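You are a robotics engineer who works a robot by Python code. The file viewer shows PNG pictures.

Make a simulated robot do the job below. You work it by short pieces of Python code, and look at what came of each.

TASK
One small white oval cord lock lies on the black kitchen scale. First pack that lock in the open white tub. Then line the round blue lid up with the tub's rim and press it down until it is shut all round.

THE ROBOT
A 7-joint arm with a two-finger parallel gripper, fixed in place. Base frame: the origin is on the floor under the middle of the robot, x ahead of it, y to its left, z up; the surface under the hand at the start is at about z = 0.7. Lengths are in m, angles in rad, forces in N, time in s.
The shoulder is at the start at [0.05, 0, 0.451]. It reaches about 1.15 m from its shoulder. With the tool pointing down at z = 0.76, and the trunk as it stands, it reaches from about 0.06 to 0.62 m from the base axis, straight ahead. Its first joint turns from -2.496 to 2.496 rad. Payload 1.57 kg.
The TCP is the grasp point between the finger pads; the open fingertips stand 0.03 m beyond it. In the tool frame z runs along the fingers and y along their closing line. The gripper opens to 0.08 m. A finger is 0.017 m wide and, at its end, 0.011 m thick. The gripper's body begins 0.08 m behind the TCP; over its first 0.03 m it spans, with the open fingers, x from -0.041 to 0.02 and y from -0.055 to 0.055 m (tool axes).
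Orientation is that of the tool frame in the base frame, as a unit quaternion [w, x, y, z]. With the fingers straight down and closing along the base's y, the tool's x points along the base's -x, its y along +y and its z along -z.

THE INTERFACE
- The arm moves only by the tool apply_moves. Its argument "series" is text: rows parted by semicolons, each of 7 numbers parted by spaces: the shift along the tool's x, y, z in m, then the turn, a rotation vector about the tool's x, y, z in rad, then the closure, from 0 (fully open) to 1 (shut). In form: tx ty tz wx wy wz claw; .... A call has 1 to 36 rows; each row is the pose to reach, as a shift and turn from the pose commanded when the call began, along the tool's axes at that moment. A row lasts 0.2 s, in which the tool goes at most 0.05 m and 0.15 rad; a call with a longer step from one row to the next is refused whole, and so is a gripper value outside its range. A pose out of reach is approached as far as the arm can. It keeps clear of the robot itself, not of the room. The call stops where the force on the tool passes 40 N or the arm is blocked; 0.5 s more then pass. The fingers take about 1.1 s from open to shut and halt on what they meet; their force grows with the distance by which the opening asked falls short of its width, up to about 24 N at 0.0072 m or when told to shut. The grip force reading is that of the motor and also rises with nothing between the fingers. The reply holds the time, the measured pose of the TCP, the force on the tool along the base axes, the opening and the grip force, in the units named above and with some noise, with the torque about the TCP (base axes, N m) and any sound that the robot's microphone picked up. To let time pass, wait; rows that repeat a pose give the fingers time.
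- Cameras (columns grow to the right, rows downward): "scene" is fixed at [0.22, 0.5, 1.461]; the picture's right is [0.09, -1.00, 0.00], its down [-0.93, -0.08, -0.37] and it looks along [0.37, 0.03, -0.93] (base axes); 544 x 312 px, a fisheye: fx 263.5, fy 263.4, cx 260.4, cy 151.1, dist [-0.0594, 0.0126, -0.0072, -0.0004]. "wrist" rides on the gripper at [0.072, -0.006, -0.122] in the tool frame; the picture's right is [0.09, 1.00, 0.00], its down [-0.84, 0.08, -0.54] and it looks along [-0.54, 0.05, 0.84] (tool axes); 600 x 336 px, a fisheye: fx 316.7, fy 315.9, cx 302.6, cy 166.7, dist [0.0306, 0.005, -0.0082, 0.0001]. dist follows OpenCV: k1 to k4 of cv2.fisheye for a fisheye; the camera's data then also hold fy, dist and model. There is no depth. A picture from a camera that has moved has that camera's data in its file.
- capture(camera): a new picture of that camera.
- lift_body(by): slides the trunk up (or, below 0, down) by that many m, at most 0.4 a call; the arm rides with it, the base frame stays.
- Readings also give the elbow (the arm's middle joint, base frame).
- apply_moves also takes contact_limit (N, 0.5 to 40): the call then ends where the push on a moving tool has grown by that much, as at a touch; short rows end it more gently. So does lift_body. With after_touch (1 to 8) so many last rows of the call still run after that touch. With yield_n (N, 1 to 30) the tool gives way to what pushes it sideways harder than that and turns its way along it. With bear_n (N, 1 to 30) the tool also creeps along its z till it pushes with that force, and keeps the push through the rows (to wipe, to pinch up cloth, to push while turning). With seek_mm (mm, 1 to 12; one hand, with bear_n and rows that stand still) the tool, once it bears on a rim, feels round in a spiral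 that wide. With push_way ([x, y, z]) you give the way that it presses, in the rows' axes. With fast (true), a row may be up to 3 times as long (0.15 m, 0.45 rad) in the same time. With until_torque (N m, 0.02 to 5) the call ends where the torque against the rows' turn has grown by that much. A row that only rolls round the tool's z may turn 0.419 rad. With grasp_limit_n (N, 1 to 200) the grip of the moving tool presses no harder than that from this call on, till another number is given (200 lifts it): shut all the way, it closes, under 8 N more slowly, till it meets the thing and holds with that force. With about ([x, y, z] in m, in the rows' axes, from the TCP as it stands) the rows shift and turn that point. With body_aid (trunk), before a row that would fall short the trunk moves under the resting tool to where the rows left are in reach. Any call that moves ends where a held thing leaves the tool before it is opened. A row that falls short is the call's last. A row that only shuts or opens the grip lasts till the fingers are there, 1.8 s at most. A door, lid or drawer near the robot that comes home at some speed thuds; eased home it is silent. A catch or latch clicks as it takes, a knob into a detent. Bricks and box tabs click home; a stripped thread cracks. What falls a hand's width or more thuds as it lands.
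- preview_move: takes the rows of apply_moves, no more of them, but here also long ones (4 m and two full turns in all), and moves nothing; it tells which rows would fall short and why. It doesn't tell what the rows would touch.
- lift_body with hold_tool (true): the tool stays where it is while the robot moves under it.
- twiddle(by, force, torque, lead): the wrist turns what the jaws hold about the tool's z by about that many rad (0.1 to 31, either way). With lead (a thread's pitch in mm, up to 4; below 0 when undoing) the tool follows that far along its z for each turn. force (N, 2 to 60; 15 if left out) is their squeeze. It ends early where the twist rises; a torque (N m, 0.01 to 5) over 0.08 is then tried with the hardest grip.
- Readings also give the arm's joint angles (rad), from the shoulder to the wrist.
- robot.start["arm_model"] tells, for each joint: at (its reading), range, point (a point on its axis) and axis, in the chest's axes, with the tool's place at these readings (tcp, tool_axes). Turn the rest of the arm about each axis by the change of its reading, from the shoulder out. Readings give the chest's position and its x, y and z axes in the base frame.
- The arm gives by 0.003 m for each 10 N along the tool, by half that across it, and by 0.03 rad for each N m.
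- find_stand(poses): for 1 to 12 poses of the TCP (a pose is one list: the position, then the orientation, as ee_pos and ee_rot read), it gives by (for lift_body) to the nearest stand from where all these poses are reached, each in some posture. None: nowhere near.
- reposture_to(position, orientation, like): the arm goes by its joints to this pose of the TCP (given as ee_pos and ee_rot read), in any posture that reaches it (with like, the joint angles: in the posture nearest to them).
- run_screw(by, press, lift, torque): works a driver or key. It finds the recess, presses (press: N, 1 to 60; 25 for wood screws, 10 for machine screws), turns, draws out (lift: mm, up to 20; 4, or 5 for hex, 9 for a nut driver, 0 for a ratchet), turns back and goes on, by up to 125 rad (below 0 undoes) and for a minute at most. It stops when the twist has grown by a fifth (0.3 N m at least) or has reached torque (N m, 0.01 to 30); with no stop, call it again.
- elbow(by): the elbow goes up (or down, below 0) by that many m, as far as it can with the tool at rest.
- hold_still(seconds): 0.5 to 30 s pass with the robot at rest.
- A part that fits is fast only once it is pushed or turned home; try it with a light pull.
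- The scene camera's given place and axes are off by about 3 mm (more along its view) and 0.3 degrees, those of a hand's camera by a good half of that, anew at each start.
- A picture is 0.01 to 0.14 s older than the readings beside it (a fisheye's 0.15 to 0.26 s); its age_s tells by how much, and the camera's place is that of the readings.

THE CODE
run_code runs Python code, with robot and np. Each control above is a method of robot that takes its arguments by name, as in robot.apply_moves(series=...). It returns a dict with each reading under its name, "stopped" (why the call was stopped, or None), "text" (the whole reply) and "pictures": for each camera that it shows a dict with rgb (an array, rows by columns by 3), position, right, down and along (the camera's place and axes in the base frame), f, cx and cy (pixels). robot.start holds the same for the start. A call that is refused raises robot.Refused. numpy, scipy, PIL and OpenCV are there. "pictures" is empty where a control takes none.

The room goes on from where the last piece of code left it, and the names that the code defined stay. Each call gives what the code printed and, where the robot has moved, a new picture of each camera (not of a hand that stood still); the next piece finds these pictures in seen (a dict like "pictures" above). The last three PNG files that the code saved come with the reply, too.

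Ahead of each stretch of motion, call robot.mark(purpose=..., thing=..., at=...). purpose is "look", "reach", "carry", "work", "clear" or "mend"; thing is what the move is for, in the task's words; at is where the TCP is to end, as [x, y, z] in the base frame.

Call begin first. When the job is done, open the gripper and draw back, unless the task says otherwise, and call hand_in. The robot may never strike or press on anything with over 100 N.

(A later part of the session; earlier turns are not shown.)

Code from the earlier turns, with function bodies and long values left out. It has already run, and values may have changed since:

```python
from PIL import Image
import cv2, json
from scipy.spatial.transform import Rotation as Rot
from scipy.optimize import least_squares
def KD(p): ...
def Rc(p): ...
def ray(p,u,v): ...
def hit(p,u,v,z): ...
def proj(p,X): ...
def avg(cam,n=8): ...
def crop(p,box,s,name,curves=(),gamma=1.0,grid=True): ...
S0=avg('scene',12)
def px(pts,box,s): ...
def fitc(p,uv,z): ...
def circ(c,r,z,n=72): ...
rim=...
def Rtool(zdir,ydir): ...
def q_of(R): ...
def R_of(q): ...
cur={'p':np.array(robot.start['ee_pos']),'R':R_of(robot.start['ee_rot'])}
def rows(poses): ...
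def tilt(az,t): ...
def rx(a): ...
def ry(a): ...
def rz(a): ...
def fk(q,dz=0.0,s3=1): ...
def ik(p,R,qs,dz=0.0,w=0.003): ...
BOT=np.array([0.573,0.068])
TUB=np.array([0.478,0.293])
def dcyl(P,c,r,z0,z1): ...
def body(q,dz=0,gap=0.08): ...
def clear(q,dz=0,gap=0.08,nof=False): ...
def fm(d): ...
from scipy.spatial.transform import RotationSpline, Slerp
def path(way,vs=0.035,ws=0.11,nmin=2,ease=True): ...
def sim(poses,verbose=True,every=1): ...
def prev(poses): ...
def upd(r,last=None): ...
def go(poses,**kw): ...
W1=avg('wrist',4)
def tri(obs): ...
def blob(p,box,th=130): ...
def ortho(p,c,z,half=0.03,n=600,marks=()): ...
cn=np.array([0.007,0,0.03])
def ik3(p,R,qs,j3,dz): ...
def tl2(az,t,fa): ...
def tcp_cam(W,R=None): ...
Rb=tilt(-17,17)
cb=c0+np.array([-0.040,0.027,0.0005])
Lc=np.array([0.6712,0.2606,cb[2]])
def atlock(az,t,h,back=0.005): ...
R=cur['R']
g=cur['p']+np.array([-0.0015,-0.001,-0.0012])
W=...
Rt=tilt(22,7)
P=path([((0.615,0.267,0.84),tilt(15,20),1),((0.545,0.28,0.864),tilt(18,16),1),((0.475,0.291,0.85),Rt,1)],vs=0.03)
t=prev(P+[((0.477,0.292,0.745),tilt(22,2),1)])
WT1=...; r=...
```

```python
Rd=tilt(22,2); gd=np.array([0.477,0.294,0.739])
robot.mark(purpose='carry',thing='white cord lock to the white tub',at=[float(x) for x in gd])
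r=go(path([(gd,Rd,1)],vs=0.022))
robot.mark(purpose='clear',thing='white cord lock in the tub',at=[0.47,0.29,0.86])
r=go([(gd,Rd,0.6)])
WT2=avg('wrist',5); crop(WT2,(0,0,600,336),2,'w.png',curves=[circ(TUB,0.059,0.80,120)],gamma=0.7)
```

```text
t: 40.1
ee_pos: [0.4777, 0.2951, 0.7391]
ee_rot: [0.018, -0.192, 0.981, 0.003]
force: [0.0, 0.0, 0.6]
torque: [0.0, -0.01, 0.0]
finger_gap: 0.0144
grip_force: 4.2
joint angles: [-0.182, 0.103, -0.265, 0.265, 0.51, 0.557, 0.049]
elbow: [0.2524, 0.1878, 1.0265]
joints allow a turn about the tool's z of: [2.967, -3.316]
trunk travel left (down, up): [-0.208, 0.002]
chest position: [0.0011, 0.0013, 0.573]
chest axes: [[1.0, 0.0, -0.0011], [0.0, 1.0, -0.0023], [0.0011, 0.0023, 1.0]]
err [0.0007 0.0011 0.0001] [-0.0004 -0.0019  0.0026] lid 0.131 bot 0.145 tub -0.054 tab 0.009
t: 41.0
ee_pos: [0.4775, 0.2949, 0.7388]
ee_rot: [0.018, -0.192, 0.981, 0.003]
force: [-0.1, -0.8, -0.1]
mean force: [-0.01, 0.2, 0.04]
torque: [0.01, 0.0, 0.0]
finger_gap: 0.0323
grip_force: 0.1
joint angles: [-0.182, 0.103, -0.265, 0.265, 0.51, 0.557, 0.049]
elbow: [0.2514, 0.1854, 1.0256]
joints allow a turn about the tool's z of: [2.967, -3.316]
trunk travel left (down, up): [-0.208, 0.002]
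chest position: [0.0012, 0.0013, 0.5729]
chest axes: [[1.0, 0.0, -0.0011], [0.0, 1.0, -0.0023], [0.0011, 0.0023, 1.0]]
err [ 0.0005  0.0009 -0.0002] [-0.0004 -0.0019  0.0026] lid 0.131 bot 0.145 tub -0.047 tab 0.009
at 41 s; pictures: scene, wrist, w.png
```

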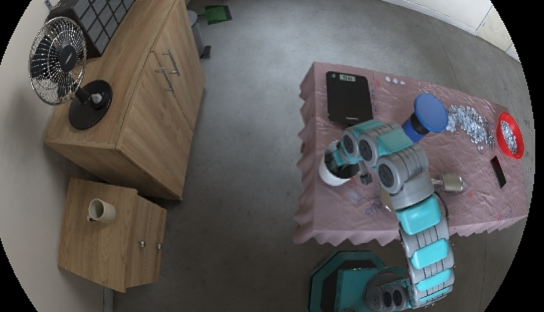

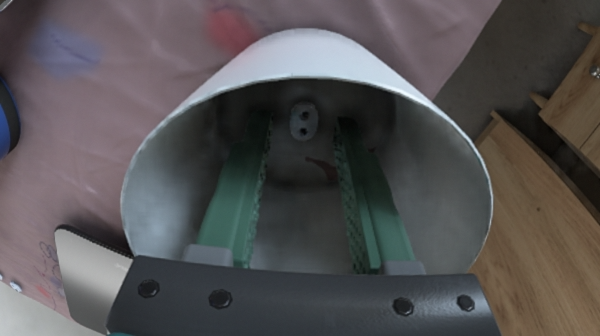

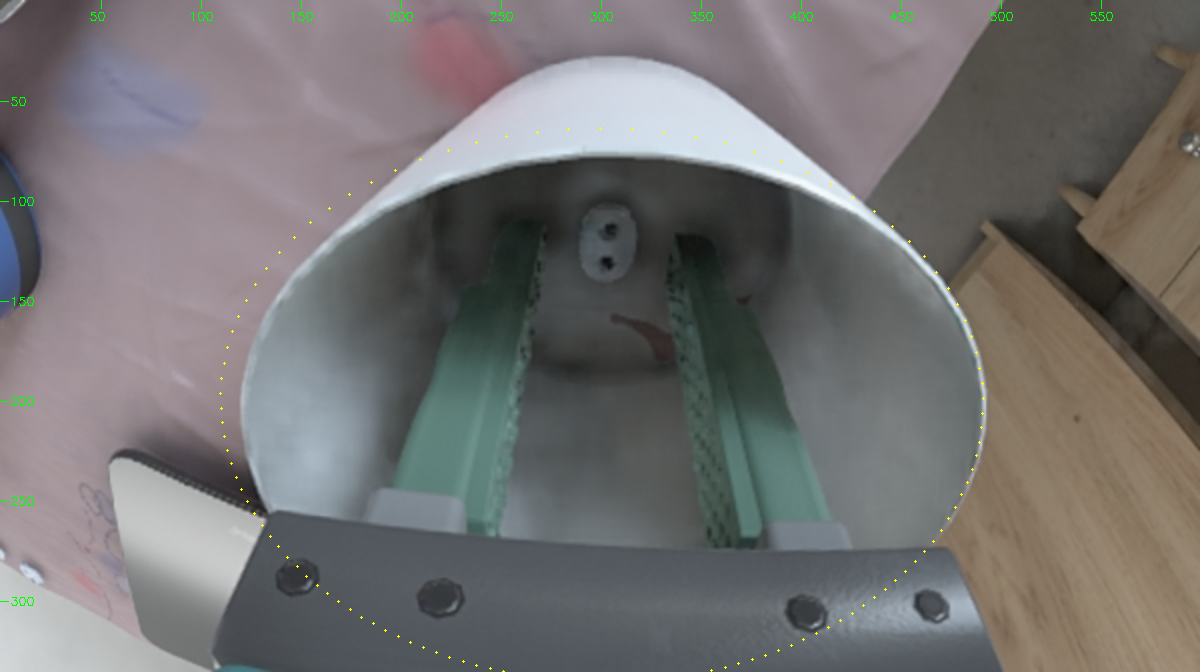

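```python
r1=px([(245,380),(262,250),(330,145),(262,490),(320,580),(385,630),(620,706),(850,645),(930,590),(1000,470),(1021,360),(1005,260),(950,170),(640,28)],(150,0),4)
r2=px([(241,405),(255,335),(300,268),(350,226),(255,490),(986,410),(975,340),(935,272),(890,228),(970,500),(950,540),(610,152)],(0,0),2)
r0=px([(125,0),(200,95),(340,185),(500,250),(660,268),(850,240),(1020,175),(1140,80),(1215,10)],(300,0),6)
for z in (0.795,0.8,0.805):
    print(z,fitc(WT1,r1,z),fitc(WT2,r2,z),fitc(W1,r0,z))
def horiz(az,pitch=0,s=1):
    a,t=np.radians([az,pitch]); return Rtool([np.cos(t)*np.cos(a),np.cos(t)*np.sin(a),-np.sin(t)],[0,0,s])
rng=np.random.default_rng(0)
def sols(p,R,dz,n=10):
    out=[]
    for i in range(n):
        qs=np.r_[rng.uniform(-1.2,0.5),rng.uniform(-0.3,0.3),rng.uniform(-0.5,0.5),rng.uniform(0.1,0.6),rng.uniform(-2,2),rng.uniform(-0.6,0.6),rng.uniform(-2.5,2.5)]
        q,e=ik(p,R,qs,dz,w=0.001)
        if e<0.001: out.append(q)
    return out
for az in (-90,-70,-50,-30,-10,10,30):
    R=horiz(az,0,1); pl=np.r_[BOT,0.963]-R[:,2]*0.078
    R2=horiz(az,8,1); pt=np.r_[TUB,0.812]-R2[:,2]*0.078
    for nm,p,RR in (('lid',pl,R),('tub',pt,R2)):
        ss=sols(p,RR,cur['dz'],6)
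        ss.sort(key=lambda q:-min(clear(q,cur['dz'],0.02,True).values()))
        print(az,nm,len(ss),*([ss[0].round(2),fm(clear(ss[0],cur['dz'],0.02,True))] if ss else []))
```

```text
0.795 (array([0.4794, 0.2959, 0.0599]), 0.0006) (array([0.4849, 0.2995, 0.0641]), 0.0005) (array([0.4828, 0.2965, 0.0599]), 0.0004)
0.8 (array([0.477 , 0.2946, 0.0581]), 0.0006) (array([0.4791, 0.2963, 0.0592]), 0.0004) (array([0.4808, 0.2948, 0.0581]), 0.0004)
0.805 (array([0.4745, 0.2933, 0.0563]), 0.0006) (array([0.4733, 0.2932, 0.0542]), 0.0004) (array([0.4788, 0.2931, 0.0563]), 0.0003)
-90 lid 0
-90 tub 0
-70 lid 6 [ 0.02  0.13 -0.54  0.15 -0.67  0.67  3.  ] lid 0.099 bot 0.119 tub 0.103 tab 0.130
-70 tub 0
-50 lid 6 [-1.14  0.04  0.16  0.43  1.38 -0.68  0.3 ] lid 0.099 bot 0.119 tub 0.103 tab 0.165
-50 tub 5 [-0.98  0.21 -0.27  0.27 -0.86  0.68 -2.82] lid 0.328 bot 0.343 tub 0.104 tab 0.078
-30 lid 5 [-0.8  -0.04 -0.2   0.52  1.84 -0.38  0.38] lid 0.099 bot 0.119 tub 0.124 tab 0.168
-30 tub 1 [-1.29  0.12 -0.13  0.43  2.06 -0.56  0.53] lid 0.304 bot 0.319 tub 0.104 tab 0.075
-10 lid 6 [-0.53 -0.14 -0.56  0.6  -0.24 -0.    2.78] lid 0.099 bot 0.119 tub 0.153 tab 0.168
-10 tub 3 [-1.35  0.02 -0.18  0.55  1.95 -0.41  0.64] lid 0.271 bot 0.285 tub 0.104 tab 0.075
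10 lid 6 [-0.03 -0.18  0.25  0.63  0.31 -0.13  0.86] lid 0.099 bot 0.119 tub 0.199 tab 0.168
10 tub 0
30 lid 5 [ 0.56 -0.13 -0.03  0.59  1.81  0.39 -0.44] lid 0.099 bot 0.119 tub 0.251 tab 0.168
30 tub 0
at 41 s; pictures: none, as the robot has not moved
```

```python
TUB=np.array([0.477,0.2948]); ZR=0.8015; RT=0.0575
Rg=horiz(-45,0,-1); pre=np.r_[BOT,0.945]-Rg[:,2]*0.135; gl=np.r_[BOT,0.962]-Rg[:,2]*0.081
Ru=tilt(22,6); sl=Slerp([0,1],Rot.from_matrix([Ru,Rg]))
P6=path([((0.474,0.293,0.80),tilt(22,3),0.6),((0.473,0.291,0.85),Ru,0.6),((0.470,0.25,0.90),sl(0.4).as_matrix(),0.55),(pre,Rg,0.55)],vs=0.035,ws=0.12)
qe=sim(P6); print(len(P6),prev(P6))
for azt in (-15,-25,-35):
    Rp=horiz(azt,10,-1); pt=np.r_[TUB,0.808]-Rp[:,2]*0.081
    rest=[(gl,Rg,1),(gl+[0,0,0.025],Rg,1),(gl+[-0.06,0.09,0.025],Rg,1),(pt+[0,0,0.06],horiz(azt,5,-1),1),(pt,Rp,1),(pt-0.03*Rp[:,2],Rp,1)]
    print(azt,prev(P6+rest))
    q=qe
    for a,b in zip([P6[-1]]+rest,rest):
        s2=Slerp([0,1],Rot.from_matrix([a[1],b[1]]))
        for u in (0.25,0.5,0.75,1): q,e=ik(a[0]*(1-u)+b[0]*u,s2(u).as_matrix(),q,cur['dz'])
        print('   ',q.round(2),round(e,4),fm(clear(q,cur['dz'],0.02,True)))
```

```text
0 [0.476 0.294 0.749] [-0.18  0.1  -0.26  0.25  0.51  0.57  0.07] e0.0000 lid 0.134 bot 0.148 tub -0.047 tab 0.018
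1 [0.475 0.294 0.773] [-0.16  0.11 -0.26  0.23  0.5   0.59  0.09] e0.0000 lid 0.134 bot 0.148 tub -0.046 tab 0.042
2 [0.474 0.293 0.807] [-0.14  0.11 -0.24  0.2   0.49  0.63  0.12] e0.0000 lid 0.129 bot 0.147 tub -0.024 tab 0.076
3 [0.473 0.292 0.841] [-0.13  0.11 -0.23  0.17  0.48  0.65  0.14] e0.0000 lid 0.126 bot 0.146 tub 0.010 tab 0.110
4 [0.472 0.286 0.868] [-0.11  0.11 -0.24  0.14  0.44  0.67  0.14] e0.0000 lid 0.127 bot 0.147 tub 0.035 tab 0.135
5 [0.471 0.279 0.878] [-0.18  0.11 -0.24  0.14  0.31  0.68  0.12] e0.0001 lid 0.131 bot 0.151 tub 0.043 tab 0.140
6 [0.471 0.272 0.884] [-0.32  0.11 -0.21  0.14  0.1   0.68  0.1 ] e0.0002 lid 0.137 bot 0.150 tub 0.048 tab 0.140
7 [0.47  0.265 0.89 ] [-0.37  0.11 -0.22  0.15 -0.01  0.68  0.08] e0.0001 lid 0.140 bot 0.142 tub 0.051 tab 0.140
8 [0.47  0.257 0.895] [-0.35  0.11 -0.26  0.15 -0.06  0.68  0.04] e0.0000 lid 0.129 bot 0.135 tub 0.055 tab 0.142
9 [0.47  0.248 0.901] [-0.33  0.1  -0.3   0.16 -0.1   0.67 -0.  ] e0.0000 lid 0.117 bot 0.126 tub 0.061 tab 0.145
10 [0.47  0.239 0.909] [-0.32  0.08 -0.33  0.18 -0.13  0.65 -0.04] e0.0000 lid 0.105 bot 0.118 tub 0.067 tab 0.149
11 [0.471 0.229 0.915] [-0.31  0.07 -0.37  0.2  -0.17  0.63 -0.07] e0.0000 lid 0.094 bot 0.110 tub 0.074 tab 0.154
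12 [0.471 0.219 0.922] [-0.31  0.05 -0.41  0.22 -0.19  0.6  -0.1 ] e0.0000 lid 0.084 bot 0.101 tub 0.083 tab 0.158
13 [0.472 0.208 0.928] [-0.31  0.03 -0.45  0.25 -0.21  0.57 -0.12] e0.0000 lid 0.074 bot 0.093 tub 0.093 tab 0.162
14 [0.473 0.197 0.933] [-0.32  0.02 -0.49  0.28 -0.23  0.53 -0.13] e0.0000 lid 0.066 bot 0.086 tub 0.104 tab 0.166
15 [0.474 0.186 0.937] [-0.33 -0.   -0.53  0.31 -0.24  0.49 -0.13] e0.0000 lid 0.058 bot 0.078 tub 0.099 tab 0.168
16 [0.476 0.175 0.942] [-0.35 -0.02 -0.58  0.34 -0.24  0.45 -0.13] e0.0000 lid 0.051 bot 0.071 tub 0.092 tab 0.168
17 [0.477 0.167 0.944] [-0.36 -0.03 -0.62  0.36 -0.24  0.42 -0.12] e0.0000 lid 0.046 bot 0.066 tub 0.087 tab 0.168
18 [0.478 0.163 0.945] [-0.39 -0.02 -0.63  0.38 -0.28  0.41 -0.09] e0.0000 lid 0.044 bot 0.064 tub 0.085 tab 0.168
19 every row is in reach
-15 every row is in reach
    [-0.28 -0.03 -0.59  0.38 -0.34  0.37 -0.1 ] 0.0 lid 0.102 bot 0.122 tub 0.102 tab 0.168
    [-0.24 -0.03 -0.56  0.36 -0.37  0.38 -0.15] 0.0 lid 0.104 bot 0.122 tub 0.127 tab 0.168
    [-0.33 -0.01 -0.59  0.29 -0.34  0.5  -0.18] 0.0 lid 0.208 bot 0.227 tub 0.127 tab 0.168
    [-0.95 -0.02 -0.63  0.46 -0.23  0.32 -0.02] 0.0 lid 0.292 bot 0.310 tub 0.111 tab 0.129
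    [-1.02  0.01 -0.63  0.48 -0.17  0.31  0.04] 0.0 lid 0.292 bot 0.307 tub 0.107 tab 0.077
    [-1.08  0.   -0.63  0.48 -0.16  0.34  0.03] 0.0 lid 0.316 bot 0.332 tub 0.137 tab 0.082
-25 every row is in reach
    [-0.28 -0.03 -0.59  0.38 -0.34  0.37 -0.1 ] 0.0 lid 0.102 bot 0.122 tub 0.102 tab 0.168
    [-0.24 -0.03 -0.56  0.36 -0.37  0.38 -0.15] 0.0 lid 0.104 bot 0.122 tub 0.127 tab 0.168
    [-0.33 -0.01 -0.59  0.29 -0.34  0.5  -0.18] 0.0 lid 0.208 bot 0.227 tub 0.127 tab 0.168
    [-0.76  0.01 -0.63  0.37 -0.23  0.43 -0.01] 0.0 lid 0.307 bot 0.327 tub 0.111 tab 0.129
    [-0.83  0.03 -0.63  0.4  -0.16  0.41  0.05] 0.0 lid 0.306 bot 0.321 tub 0.107 tab 0.077
    [-0.86  0.03 -0.63  0.38 -0.16  0.44  0.05] 0.0 lid 0.332 bot 0.349 tub 0.137 tab 0.082
-35 every row is in reach
    [-0.28 -0.03 -0.59  0.38 -0.34  0.37 -0.1 ] 0.0 lid 0.102 bot 0.122 tub 0.102 tab 0.168
    [-0.24 -0.03 -0.56  0.36 -0.37  0.38 -0.15] 0.0 lid 0.104 bot 0.122 tub 0.127 tab 0.168
    [-0.33 -0.01 -0.59  0.29 -0.34  0.5  -0.18] 0.0 lid 0.208 bot 0.227 tub 0.127 tab 0.168
    [-0.55  0.05 -0.63  0.27 -0.26  0.55 -0.01] 0.0 lid 0.319 bot 0.339 tub 0.111 tab 0.129
    [-0.62  0.07 -0.63  0.3  -0.19  0.53  0.08] 0.0 lid 0.318 bot 0.334 tub 0.107 tab 0.077
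    [-0.63  0.07 -0.63  0.27 -0.2   0.56  0.08] 0.0 lid 0.346 bot 0.362 tub 0.137 tab 0.085
at 41 s; pictures: scene, wrist
```

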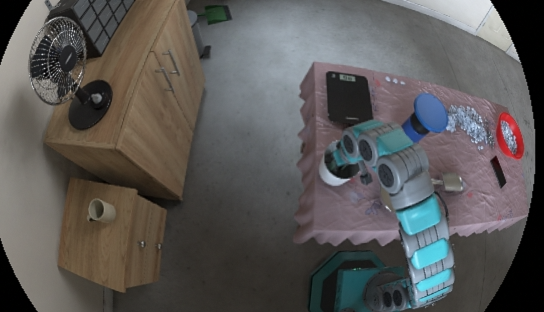

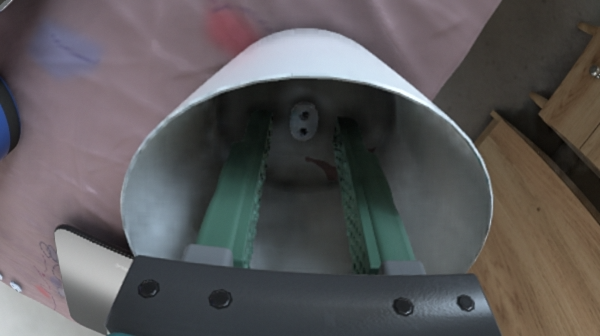

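```python
print('cabinet',hit(S0,205,88,0.0),hit(S0,183,200,0.0))
robot.mark(purpose='reach',thing='round blue lid',at=[float(x) for x in gl])
r=go(P6)
WL1=avg('wrist',6); SL1=avg('scene',8)
crop(WL1,(150,0,450,200),4,'w.png',curves=[circ(BOT,0.06,0.9695),circ(BOT,0.06,0.9615)],gamma=0.7); crop(SL1,(310,80,460,200),7,'s.png')
```

```text
cabinet [1.23378792 0.97190913 0.        ] [0.45544108 0.97236963 0.        ]
t: 47.9
ee_pos: [0.4762, 0.1635, 0.9453]
ee_rot: [0.273, -0.27, 0.654, -0.652]
force: [0.2, 0.2, -0.2]
torque: [-0.03, -0.02, -0.04]
finger_gap: 0.0354
grip_force: 0.0
joint angles: [-0.995, 0.042, -0.122, 0.45, -1.258, 0.569, 0.36]
elbow: [0.1132, 0.2034, 1.0304]
joints allow a turn about the tool's z of: [0.0, -3.316]
trunk travel left (down, up): [-0.208, 0.002]
chest position: [0.0007, 0.0013, 0.5729]
chest axes: [[1.0, 0.0, -0.0003], [0.0, 1.0, -0.0023], [0.0003, 0.0023, 1.0]]
err [-0.0013  0.      0.0003] [ 0.0042 -0.0028  0.0027] lid 0.042 bot 0.062 tub 0.087 tab 0.164
at 48 s; pictures: scene, wrist, w.png, s.png
```

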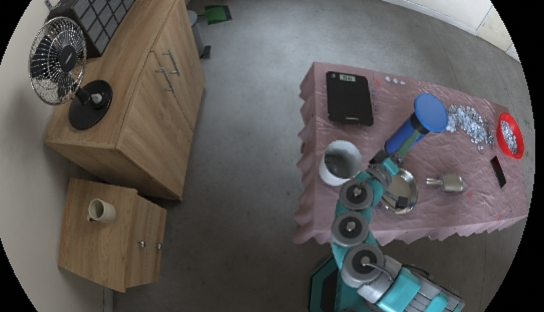

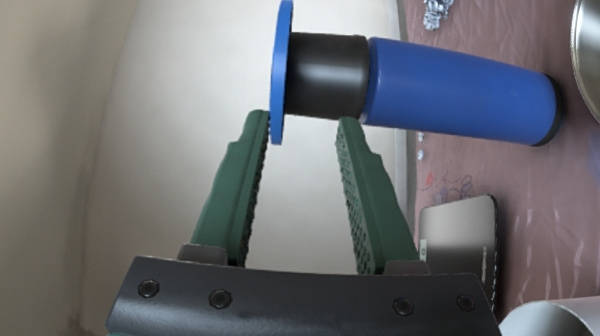

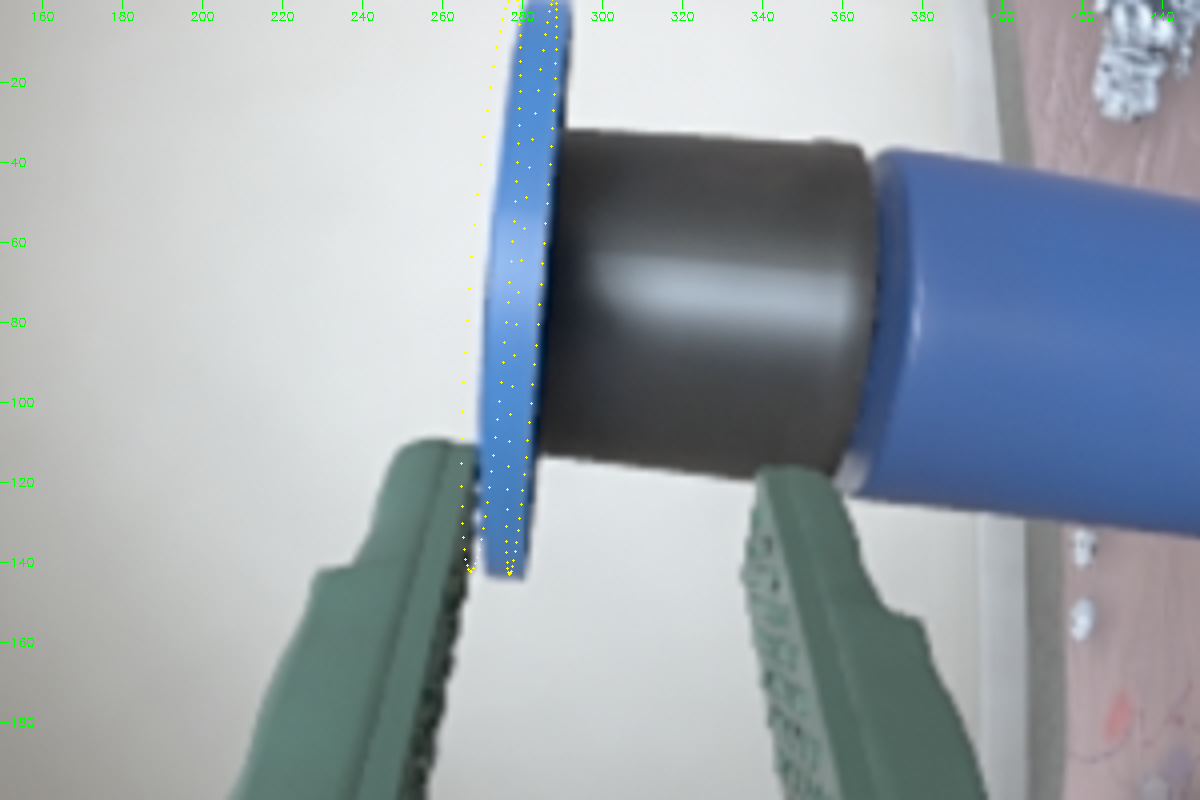

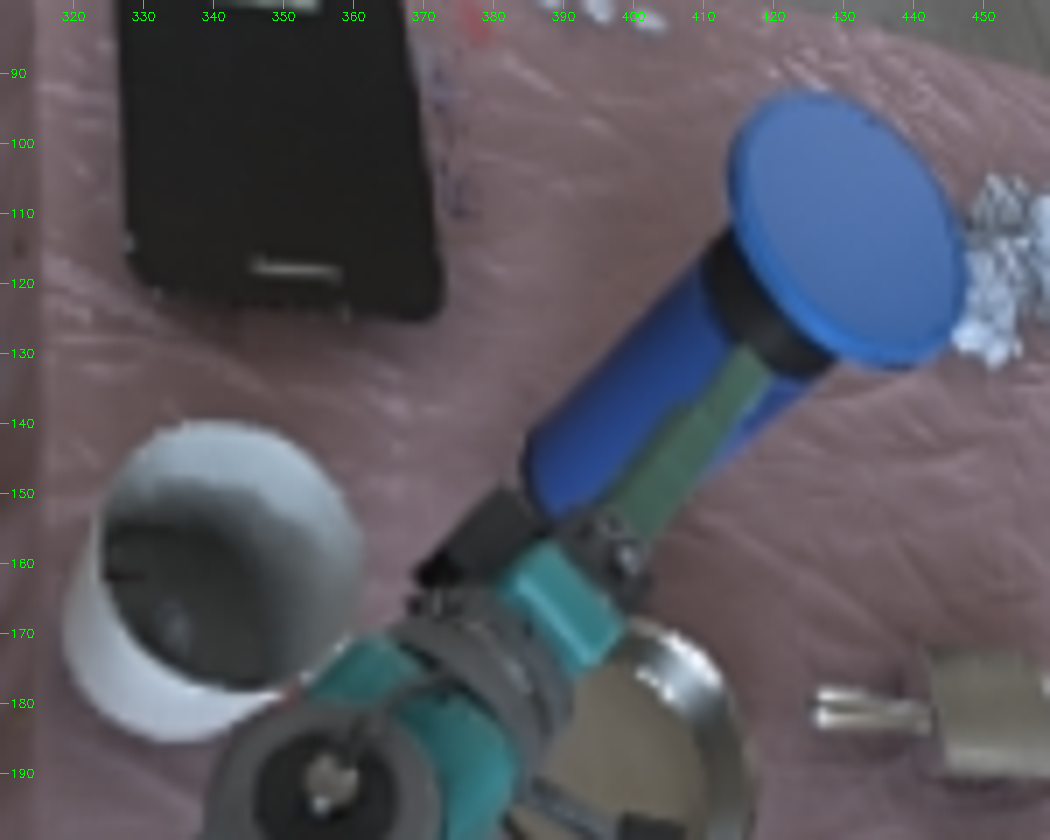

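```python
print(WL1['position'],tcp_cam(WL1))
crop(WL1,(255,0,315,150),8,'a.png',gamma=0.8)
crop(WL1,(255,0,315,150),8,'b.png',curves=[circ(BOT,0.06,0.9665),circ(BOT,0.06,0.9587)],gamma=0.8)
def tang(p,u,v,c):
    d=ray(p,u,v); o=p['position']; n=np.array([-d[1],d[0]]); n/=np.linalg.norm(n); s=(c-o[:2])@d[:2]/(d[:2]@d[:2]); return (c-o[:2])@n, o[2]+s*d[2]
print('lid',tang(WL1,270.3,143.3,BOT),tang(WL1,280.5,144,BOT),tang(W1,103.5,306,BOT),tang(W1,102,318.3,BOT))
print('cap',tang(WL1,300,31.7,BOT),tang(WL1,295,114.3,BOT),tang(W1,67,288,BOT))
# silhouette fit of the lid in the scene picture
a=SL1['rgb']; bl=(a[...,2]-a[...,0])
up=cv2.resize(bl[85:140,405:455].astype(np.float32),None,fx=8,fy=8,interpolation=cv2.INTER_CUBIC)
cs,_=cv2.findContours((up>45).astype(np.uint8),cv2.RETR_EXTERNAL,cv2.CHAIN_APPROX_NONE); c=max(cs,key=len)[:,0]
uvl=px(c[::10],(405,85),8)
def silres(p,uv,pts):
    h=cv2.convexHull(proj(p,pts).astype(np.float32)); return np.array([cv2.pointPolygonTest(h,(float(u),float(v)),True) for u,v in uv])
f=least_squares(lambda x:silres(SL1,uvl,np.r_[circ(x[:2],x[2],0.9665),circ(x[:2],x[2],0.9587)]),[*BOT,0.06],diff_step=1e-3,loss='soft_l1',f_scale=0.3); print(f.x,np.std(f.fun))
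print('tub in scene',fitc(S0,rim,ZR))
```

```text
[0.34   0.1977 0.952 ] [0.47739085 0.16184969 0.9455    ]
lid (np.float64(-0.060542766291256774), np.float64(0.9668542730083719)) (np.float64(-0.06050749322992323), np.float64(0.9584694555177583)) (np.float64(-0.06026888041074981), np.float64(0.9613952143965829)) (np.float64(-0.060590368861923954), np.float64(0.9694646375048775))
cap (np.float64(0.03396553239486745), np.float64(0.9500177629448773)) (np.float64(-0.03506642614421563), np.float64(0.9484484881254844)) (np.float64(-0.03445706308982415), np.float64(0.9559895945099826))
[0.5683709  0.06809126 0.06110378] 1.5260792780807428
tub in scene (array([0.4777, 0.2933, 0.0592]), 0.0008)
at 48 s; pictures: a.png, b.png
```

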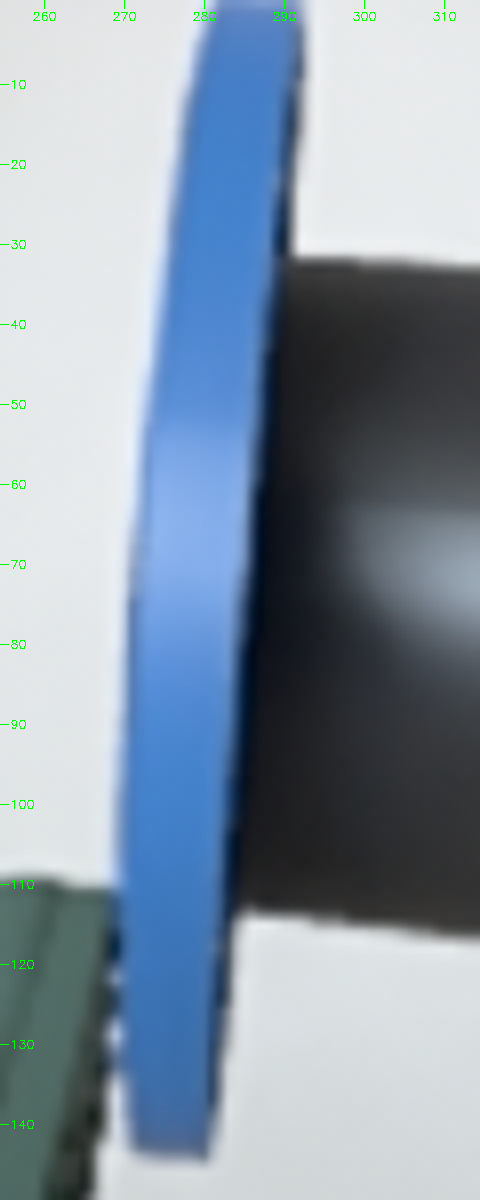

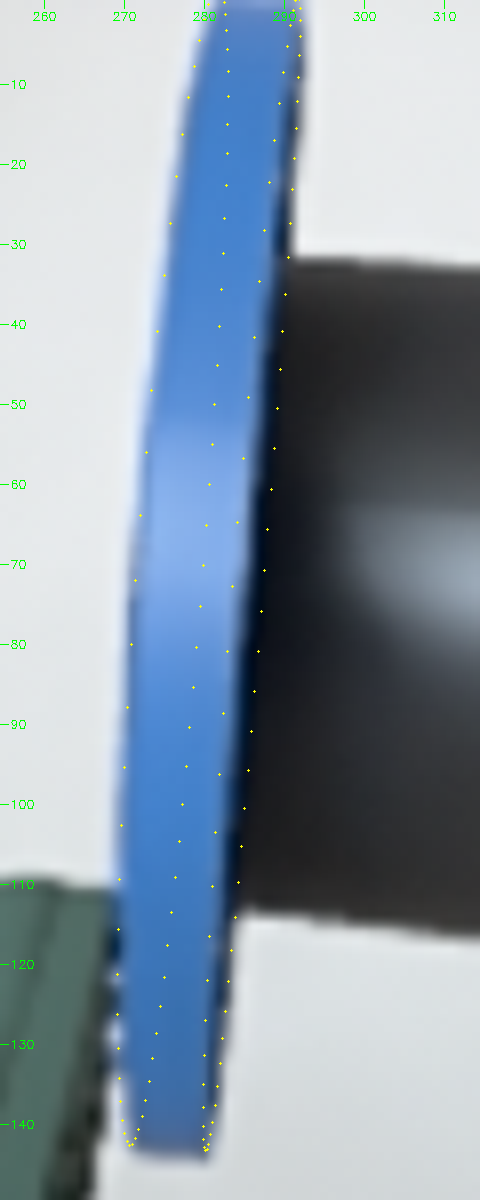

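```python
gl=np.r_[BOT,0.9624]-Rg[:,2]*0.081
robot.mark(purpose='reach',thing='round blue lid',at=[float(x) for x in gl])
P=path([(gl-0.022*Rg[:,2],Rg,0.65),(gl,Rg,0.7)],vs=0.013); t=prev(P); print(t)
if 'every row' in t:
    r=go(P)
    WL2=avg('wrist',6); SL2=avg('scene',8); print(tcp_cam(WL2))
    crop(WL2,(240,0,380,170),6,'w.png',curves=[circ(BOT,0.06,0.9665),circ(BOT,0.06,0.9587)],gamma=0.7); crop(SL2,(395,85,460,150),14,'s.png')
```

```text
every row is in reach
t: 49.5
ee_pos: [0.5171, 0.1239, 0.9623]
ee_rot: [0.27, -0.271, 0.655, -0.652]
force: [-0.6, -0.3, 0.2]
torque: [-0.02, -0.03, 0.0]
finger_gap: 0.0223
grip_force: 0.0
joint angles: [-0.862, 0.033, -0.108, 0.447, -1.33, 0.532, 0.316]
elbow: [0.1413, 0.1805, 1.0398]
joints allow a turn about the tool's z of: [0.873, -3.316]
trunk travel left (down, up): [-0.208, 0.002]
chest position: [0.0008, 0.0012, 0.5729]
chest axes: [[1.0, 0.0, -0.0005], [0.0, 1.0, -0.0021], [0.0005, 0.0021, 1.0]]
err [ 0.0014 -0.0014 -0.0001] [ 0.0034  0.0029 -0.0005] lid -0.005 bot 0.007 tub 0.104 tab 0.164
[0.51679085 0.12434969 0.9636    ]
at 50 s; pictures: scene, wrist, w.png, s.png
```

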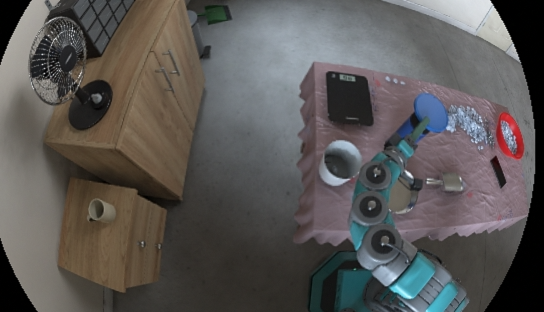

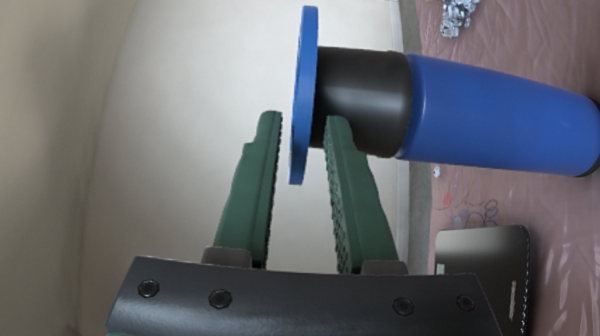

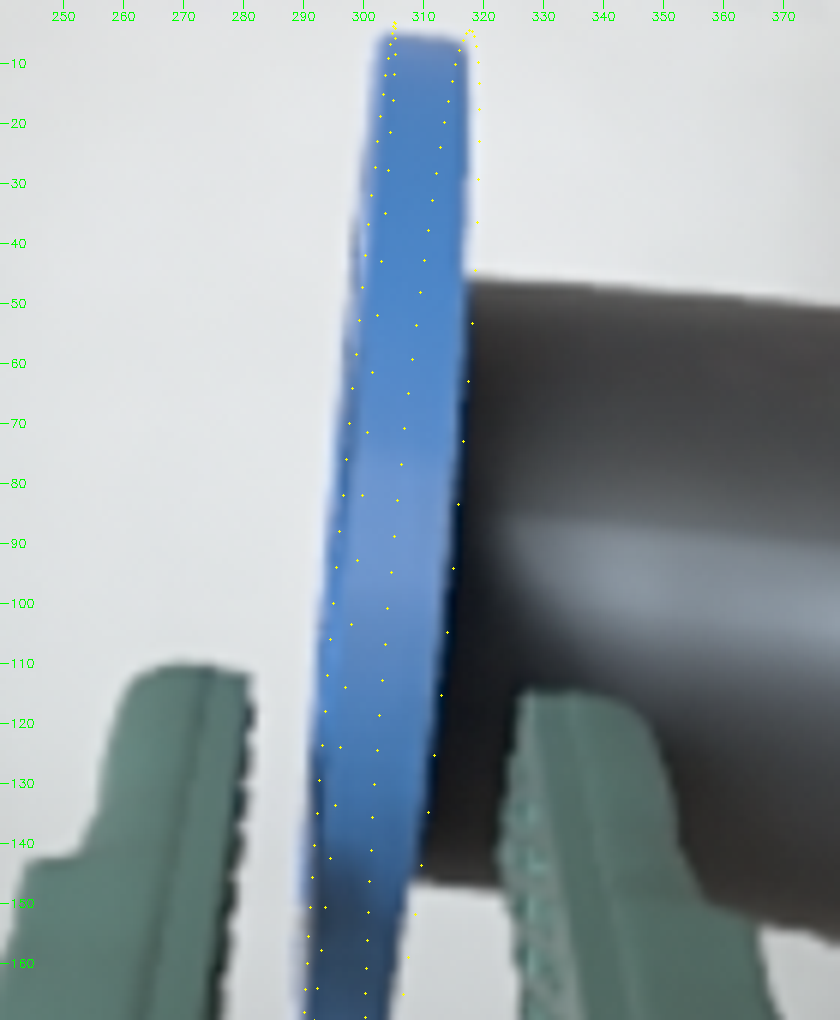

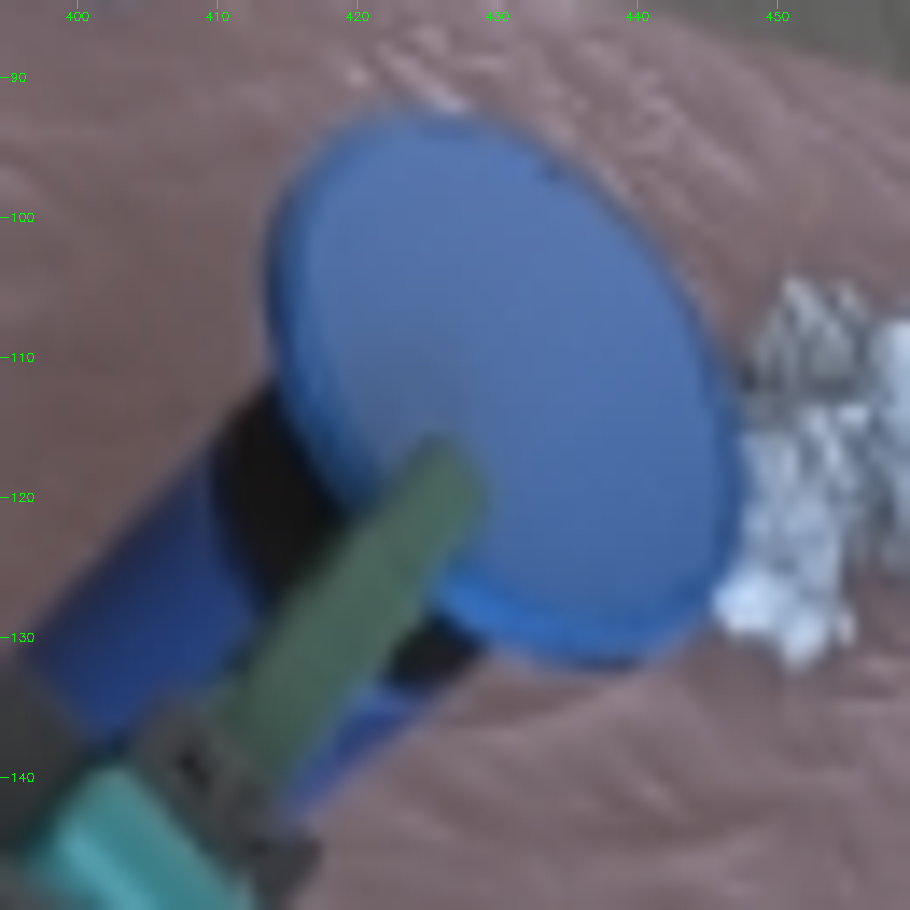

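```python
def lidfit(p,uv1,uv2,R=0.060):
    f=least_squares(lambda c:[abs(tang(p,*uv1,c)[0])-R,abs(tang(p,*uv2,c)[0])-R],BOT); return f.x
c=lidfit(WL2,(310,5.3),(296,184)); print(c, Rg.T@(np.r_[c,0.9626]-tcp_cam(WL2)))
robot.mark(purpose='carry',thing='round blue lid',at=[0.404,0.329,0.823])
r=go([(cur['p'],Rg,1.0)],grasp_limit_n=18)
WL3=avg('wrist',4); crop(WL3,(240,0,380,200),5,'a.png',gamma=0.7)
if r['finger_gap']>0.004:
    P=path([(gl+[0,0,0.016],Rg,1),(gl+[-0.006,0.008,0.024],Rg,1)],vs=0.01)
    r=go(P)
    WL4=avg('wrist',5); crop(WL4,(240,0,400,200),5,'b.png',gamma=0.7)
```

```text
[0.57448753 0.06804577] [-0.00098483  0.001       0.0806106 ]
t: 50.5
ee_pos: [0.5164, 0.125, 0.9628]
ee_rot: [0.273, -0.269, 0.654, -0.652]
force: [0.2, -0.7, 2.2]
mean force: [0.24, 0.07, 0.82]
torque: [-0.18, -0.08, -0.03]
finger_gap: 0.0083
grip_force: 16.4
joint angles: [-0.86, 0.033, -0.112, 0.449, -1.33, 0.532, 0.325]
elbow: [0.1377, 0.1831, 1.037]
joints allow a turn about the tool's z of: [0.873, -3.316]
trunk travel left (down, up): [-0.208, 0.002]
chest position: [0.0006, 0.0012, 0.573]
chest axes: [[1.0, 0.0, -0.0001], [0.0, 1.0, -0.0021], [0.0001, 0.0021, 1.0]]
err [ 0.0007 -0.0003  0.0004] [ 0.0048 -0.0041  0.0014] lid -0.012 bot 0.007 tub 0.104 tab 0.164
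t: 52.0
ee_pos: [0.5095, 0.1329, 0.9866]
ee_rot: [0.272, -0.269, 0.654, -0.652]
force: [-1.0, -0.3, 0.0]
torque: [-0.01, -0.03, -0.02]
finger_gap: 0.0079
grip_force: 18.6
joint angles: [-0.873, 0.033, -0.113, 0.428, -1.319, 0.541, 0.243]
elbow: [0.1337, 0.1812, 1.0463]
joints allow a turn about the tool's z of: [0.873, -3.142]
trunk travel left (down, up): [-0.208, 0.002]
chest position: [0.0007, 0.0013, 0.5729]
chest axes: [[1.0, 0.0, -0.0004], [0.0, 1.0, -0.0022], [0.0004, 0.0022, 1.0]]
err [-0.0002 -0.0004  0.0002] [ 0.0042 -0.0028  0.    ] lid -0.000 bot 0.020 tub 0.127 tab 0.164
at 52 s; pictures: scene, wrist, a.png, b.png
```

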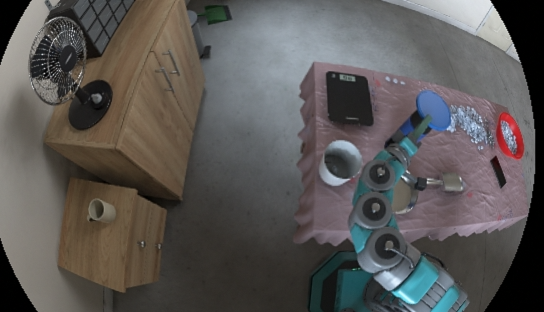

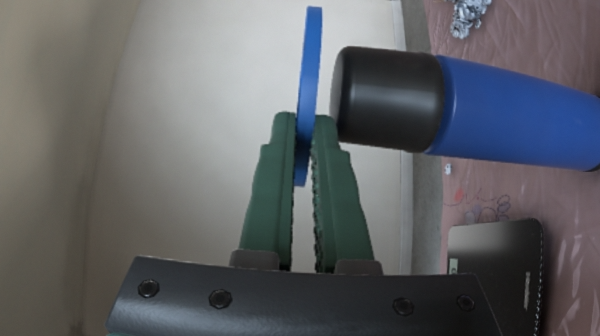

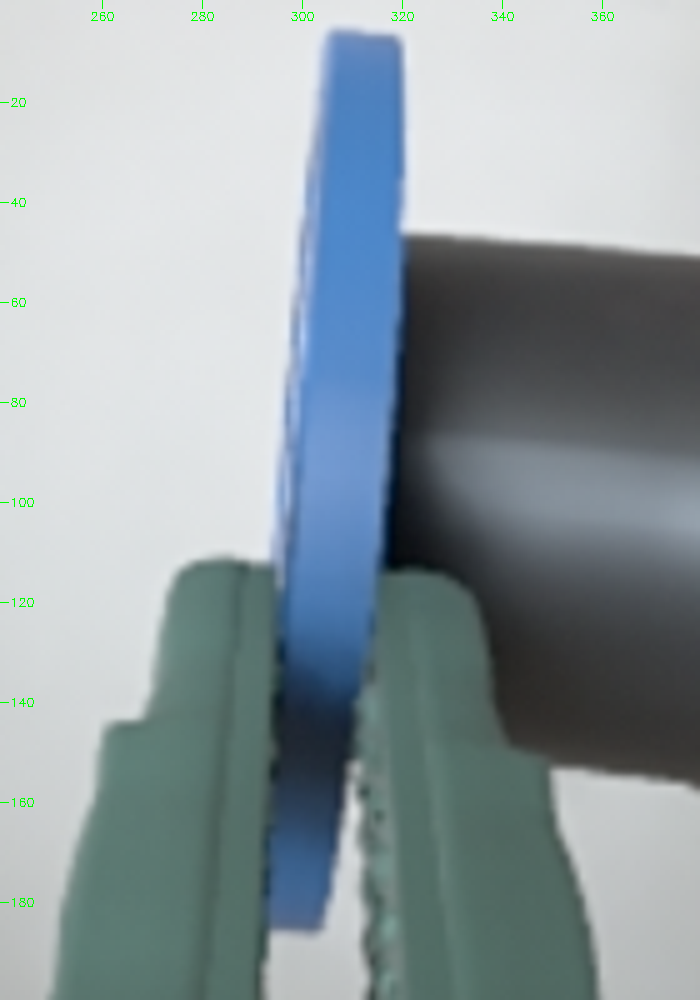

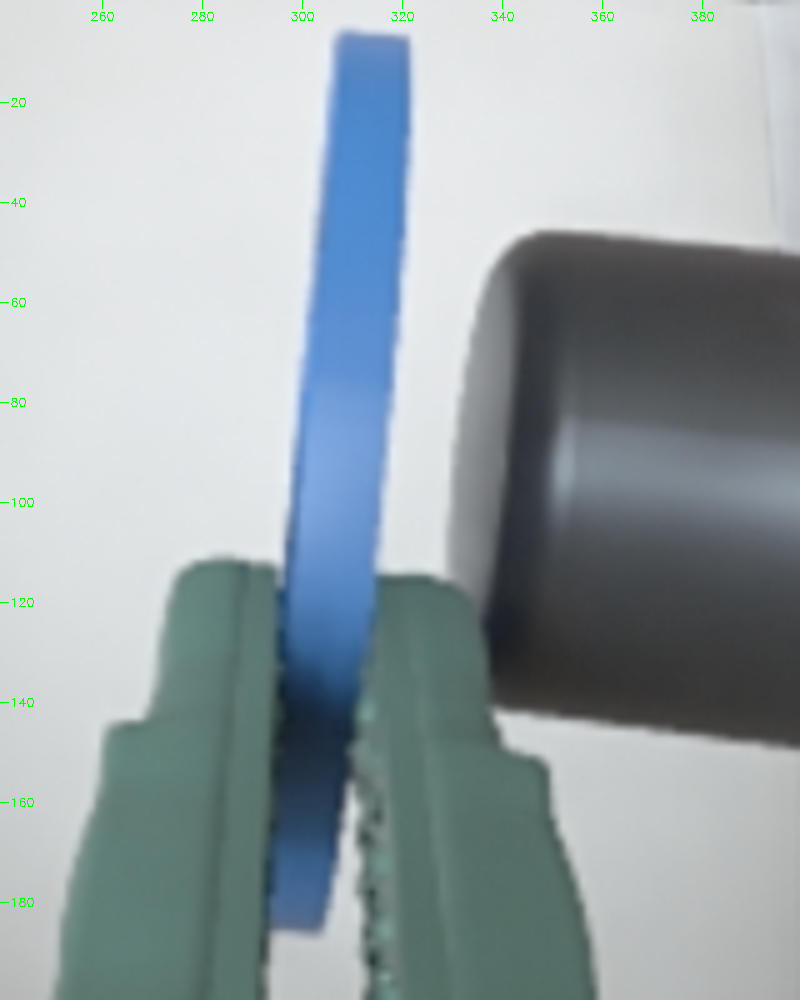

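```python
print('cap top',tang(WL4,336,92,BOT))
def camtool(W):
    R=Rg; p=dict(W); p['position']=np.array([0.0718,-0.0065,-0.1225]); 
    p['right']=np.array([0.0912,0.9958,0.0013]); p['along']=np.array([-0.5396,0.0483,0.8406]); p['down']=np.cross(p['along'],p['right']); return p
def lidpts(x,R=0.060,h=0.008):
    t=np.linspace(0,2*np.pi,240,endpoint=False)
    L=np.concatenate([np.stack([R*np.cos(t),np.full_like(t,s*h/2),R*np.sin(t)],1) for s in (-1,1)])
    return L@(rx(x[3])@rz(x[4])).T+x[:3]
def lid_edges(W):
    a=W['rgb']; b=a[...,2]-a[...,0]; E=[]
    def cross(s):
        th=(np.max(s)+np.median(np.r_[s[:3],s[-3:]]))/2; i=np.nonzero(s>th)[0]; l,r=i[0],i[-1]
        return l-(s[l]-th)/(s[l]-s[l-1]), r+(s[r]-th)/(s[r]-s[min(r+1,len(s)-1)]+1e-9)
    for v in range(14,108,6):
        l,r=cross(b[v,285:335]); E+=[(285+l,v),(285+r,v)]
    u=int(np.mean([E[0][0],E[1][0]])); s=b[0:16,u-2:u+3].mean(1); th=(s[0]+s[-1])/2; i=np.nonzero(s>th)[0][0]; E+=[(u,i-(s[i]-th)/(s[i]-s[i-1]))]*4
    s=b[176:194,297:302].mean(1); th=(s[0]+s[-1])/2; i=np.nonzero(s>th)[0][-1]; E+=[(299,176+i+(s[i]-th)/(s[i]-s[i+1]))]*4
    for v in (165,175):
        s=b[v,299:310]; th=s[0]/2; i=np.nonzero(s>th)[0][-1]; E+=[(299+i+(s[i]-th)/(s[i]-s[i+1]),v)]*3
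    return np.array(E)
def fitheld(W):
    E=lid_edges(W); T=camtool(W)
    def f(y):
        x=y-1; return np.r_[silres(T,E,lidpts(x,h=x[5])), 3000*((rx(x[3])@np.array([0,0,-0.059]))[1]+x[1])]
    r=least_squares(f,1+np.array([-0.001,0.001,0.0806,0,0,0.008]),diff_step=1e-4); return (r.x-1).round(4),np.std(r.fun).round(2)
print(fitheld(WL3),fitheld(WL4))
T=camtool(WL4)
for u,v in [(295,113),(314.5,114.3),(274,116),(335.5,120)]:
    d=ray(T,u,v); print((T['position']+d*(0.03-T['position'][2])/d[2]).round(4))
```

```text
cap top (np.float64(-0.0013677241056440853), np.float64(0.9638739938821492))
(array([-0.0019,  0.0005,  0.0808, -0.003 ,  0.0049,  0.0089]), np.float64(0.45)) (array([-0.0018,  0.0013,  0.0806, -0.0179,  0.0037,  0.0088]), np.float64(0.23))
[ 0.0067 -0.0047  0.03  ]
[0.0069 0.0055 0.03  ]
[ 0.0041 -0.0156  0.03  ]
[0.0048 0.0169 0.03  ]
at 52 s; pictures: none, as the robot has not moved
```

```python
LC=np.array([-0.0018,0.001,0.0806])
AZ=-25; Rp=horiz(AZ,9.3,-1); fw=np.array([np.cos(np.radians(AZ)),np.sin(np.radians(AZ)),0]); sd=np.array([-fw[1],fw[0],0])
def lidpose(e,h,R=None,l=0):
    R=Rp if R is None else R
    return np.r_[TUB,ZR+h]+e*fw+l*sd-R@LC
hov=lidpose(0.003,0.055)
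robot.mark(purpose='carry',thing='round blue lid to the tub rim',at=[float(x) for x in lidpose(0,0.009)])
P=path([((0.455,0.22,0.985),horiz(-39,2,-1),1),((0.415,0.305,0.93),horiz(-28,7.5,-1),1),(hov,Rp,1)],vs=0.028)
sim(P); print([round(float(dcyl(p+lidpts(np.r_[LC,-0.02,0])@R.T,BOT,0.04,0.7,0.965).min()),3) for p,R,c in P])
t=prev(P+[(lidpose(0,0.009),Rp,1),(lidpose(-0.04,0.016),Rp,1)]); print(t)
if 'every row' in t:
    r=go(P)
    WP1=avg('wrist',6); SP1=avg('scene',8); print(tcp_cam(WP1)-hov)
    crop(WP1,(270,0,520,220),5,'w.png',curves=[circ(TUB,RT,ZR)],gamma=0.8); crop(SP1,(305,120,385,200),11,'s.png')
```

```text
0 [0.505 0.14  0.986] [-0.89  0.04 -0.12  0.43 -1.31  0.55  0.24] e0.0000 lid 0.011 bot 0.031 tub 0.127 tab 0.164
1 [0.494 0.156 0.986] [-0.93  0.04 -0.13  0.42 -1.29  0.55  0.23] e0.0000 lid 0.029 bot 0.050 tub 0.127 tab 0.164
2 [0.479 0.18  0.986] [-0.98  0.04 -0.14  0.42 -1.26  0.56  0.22] e0.0000 lid 0.056 bot 0.077 tub 0.127 tab 0.164
3 [0.464 0.203 0.985] [-1.03  0.05 -0.14  0.41 -1.23  0.57  0.2 ] e0.0000 lid 0.084 bot 0.104 tub 0.128 tab 0.164
4 [0.451 0.228 0.984] [-1.08  0.05 -0.15  0.4  -1.2   0.58  0.18] e0.0000 lid 0.111 bot 0.132 tub 0.128 tab 0.163
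5 [0.439 0.251 0.976] [-1.12  0.05 -0.15  0.39 -1.17  0.57  0.18] e0.0000 lid 0.137 bot 0.158 tub 0.125 tab 0.164
6 [0.429 0.273 0.962] [-1.16  0.06 -0.16  0.4  -1.14  0.57  0.2 ] e0.0000 lid 0.161 bot 0.181 tub 0.123 tab 0.164
7 [0.42  0.293 0.945] [-1.2   0.06 -0.16  0.4  -1.11  0.56  0.22] e0.0000 lid 0.183 bot 0.203 tub 0.121 tab 0.164
8 [0.413 0.309 0.923] [-1.23  0.06 -0.16  0.41 -1.08  0.55  0.26] e0.0000 lid 0.202 bot 0.221 tub 0.105 tab 0.164
9 [0.409 0.319 0.898] [-1.24  0.07 -0.17  0.42 -1.05  0.54  0.32] e0.0000 lid 0.218 bot 0.232 tub 0.079 tab 0.150
10 [0.407 0.324 0.879] [-1.25  0.07 -0.17  0.43 -1.04  0.53  0.36] e0.0000 lid 0.227 bot 0.237 tub 0.060 tab 0.132
11 [0.407 0.325 0.871] [-1.26  0.07 -0.18  0.43 -1.03  0.52  0.38] e0.0000 lid 0.231 bot 0.238 tub 0.052 tab 0.124
[0.015, 0.014, 0.013, 0.011, 0.027, 0.054, 0.08, 0.104, 0.124, 0.137, 0.142, 0.144]
every row is in reach
t: 54.8
ee_pos: [0.4068, 0.3253, 0.8715]
ee_rot: [0.35, -0.406, 0.643, -0.547]
force: [-0.5, -0.5, 0.8]
torque: [-0.03, 0.0, -0.01]
finger_gap: 0.0079
grip_force: 18.5
joint angles: [-1.435, 0.07, 0.009, 0.442, -1.318, 0.593, 0.466]
elbow: [0.0856, 0.2367, 1.0239]
joints allow a turn about the tool's z of: [0.349, -3.491]
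trunk travel left (down, up): [-0.208, 0.002]
chest position: [0.0004, 0.0016, 0.5725]
chest axes: [[1.0, 0.0, 0.0001], [0.0, 1.0, -0.0028], [-0.0001, 0.0028, 1.0]]
err [-0.0002 -0.0001  0.001 ] [ 0.0032 -0.0071 -0.003 ] lid 0.228 bot 0.237 tub 0.049 tab 0.125
[-1.46106165e-03  1.78787797e-04 -2.31539391e-05]
at 55 s; pictures: scene, wrist, w.png, s.png
```

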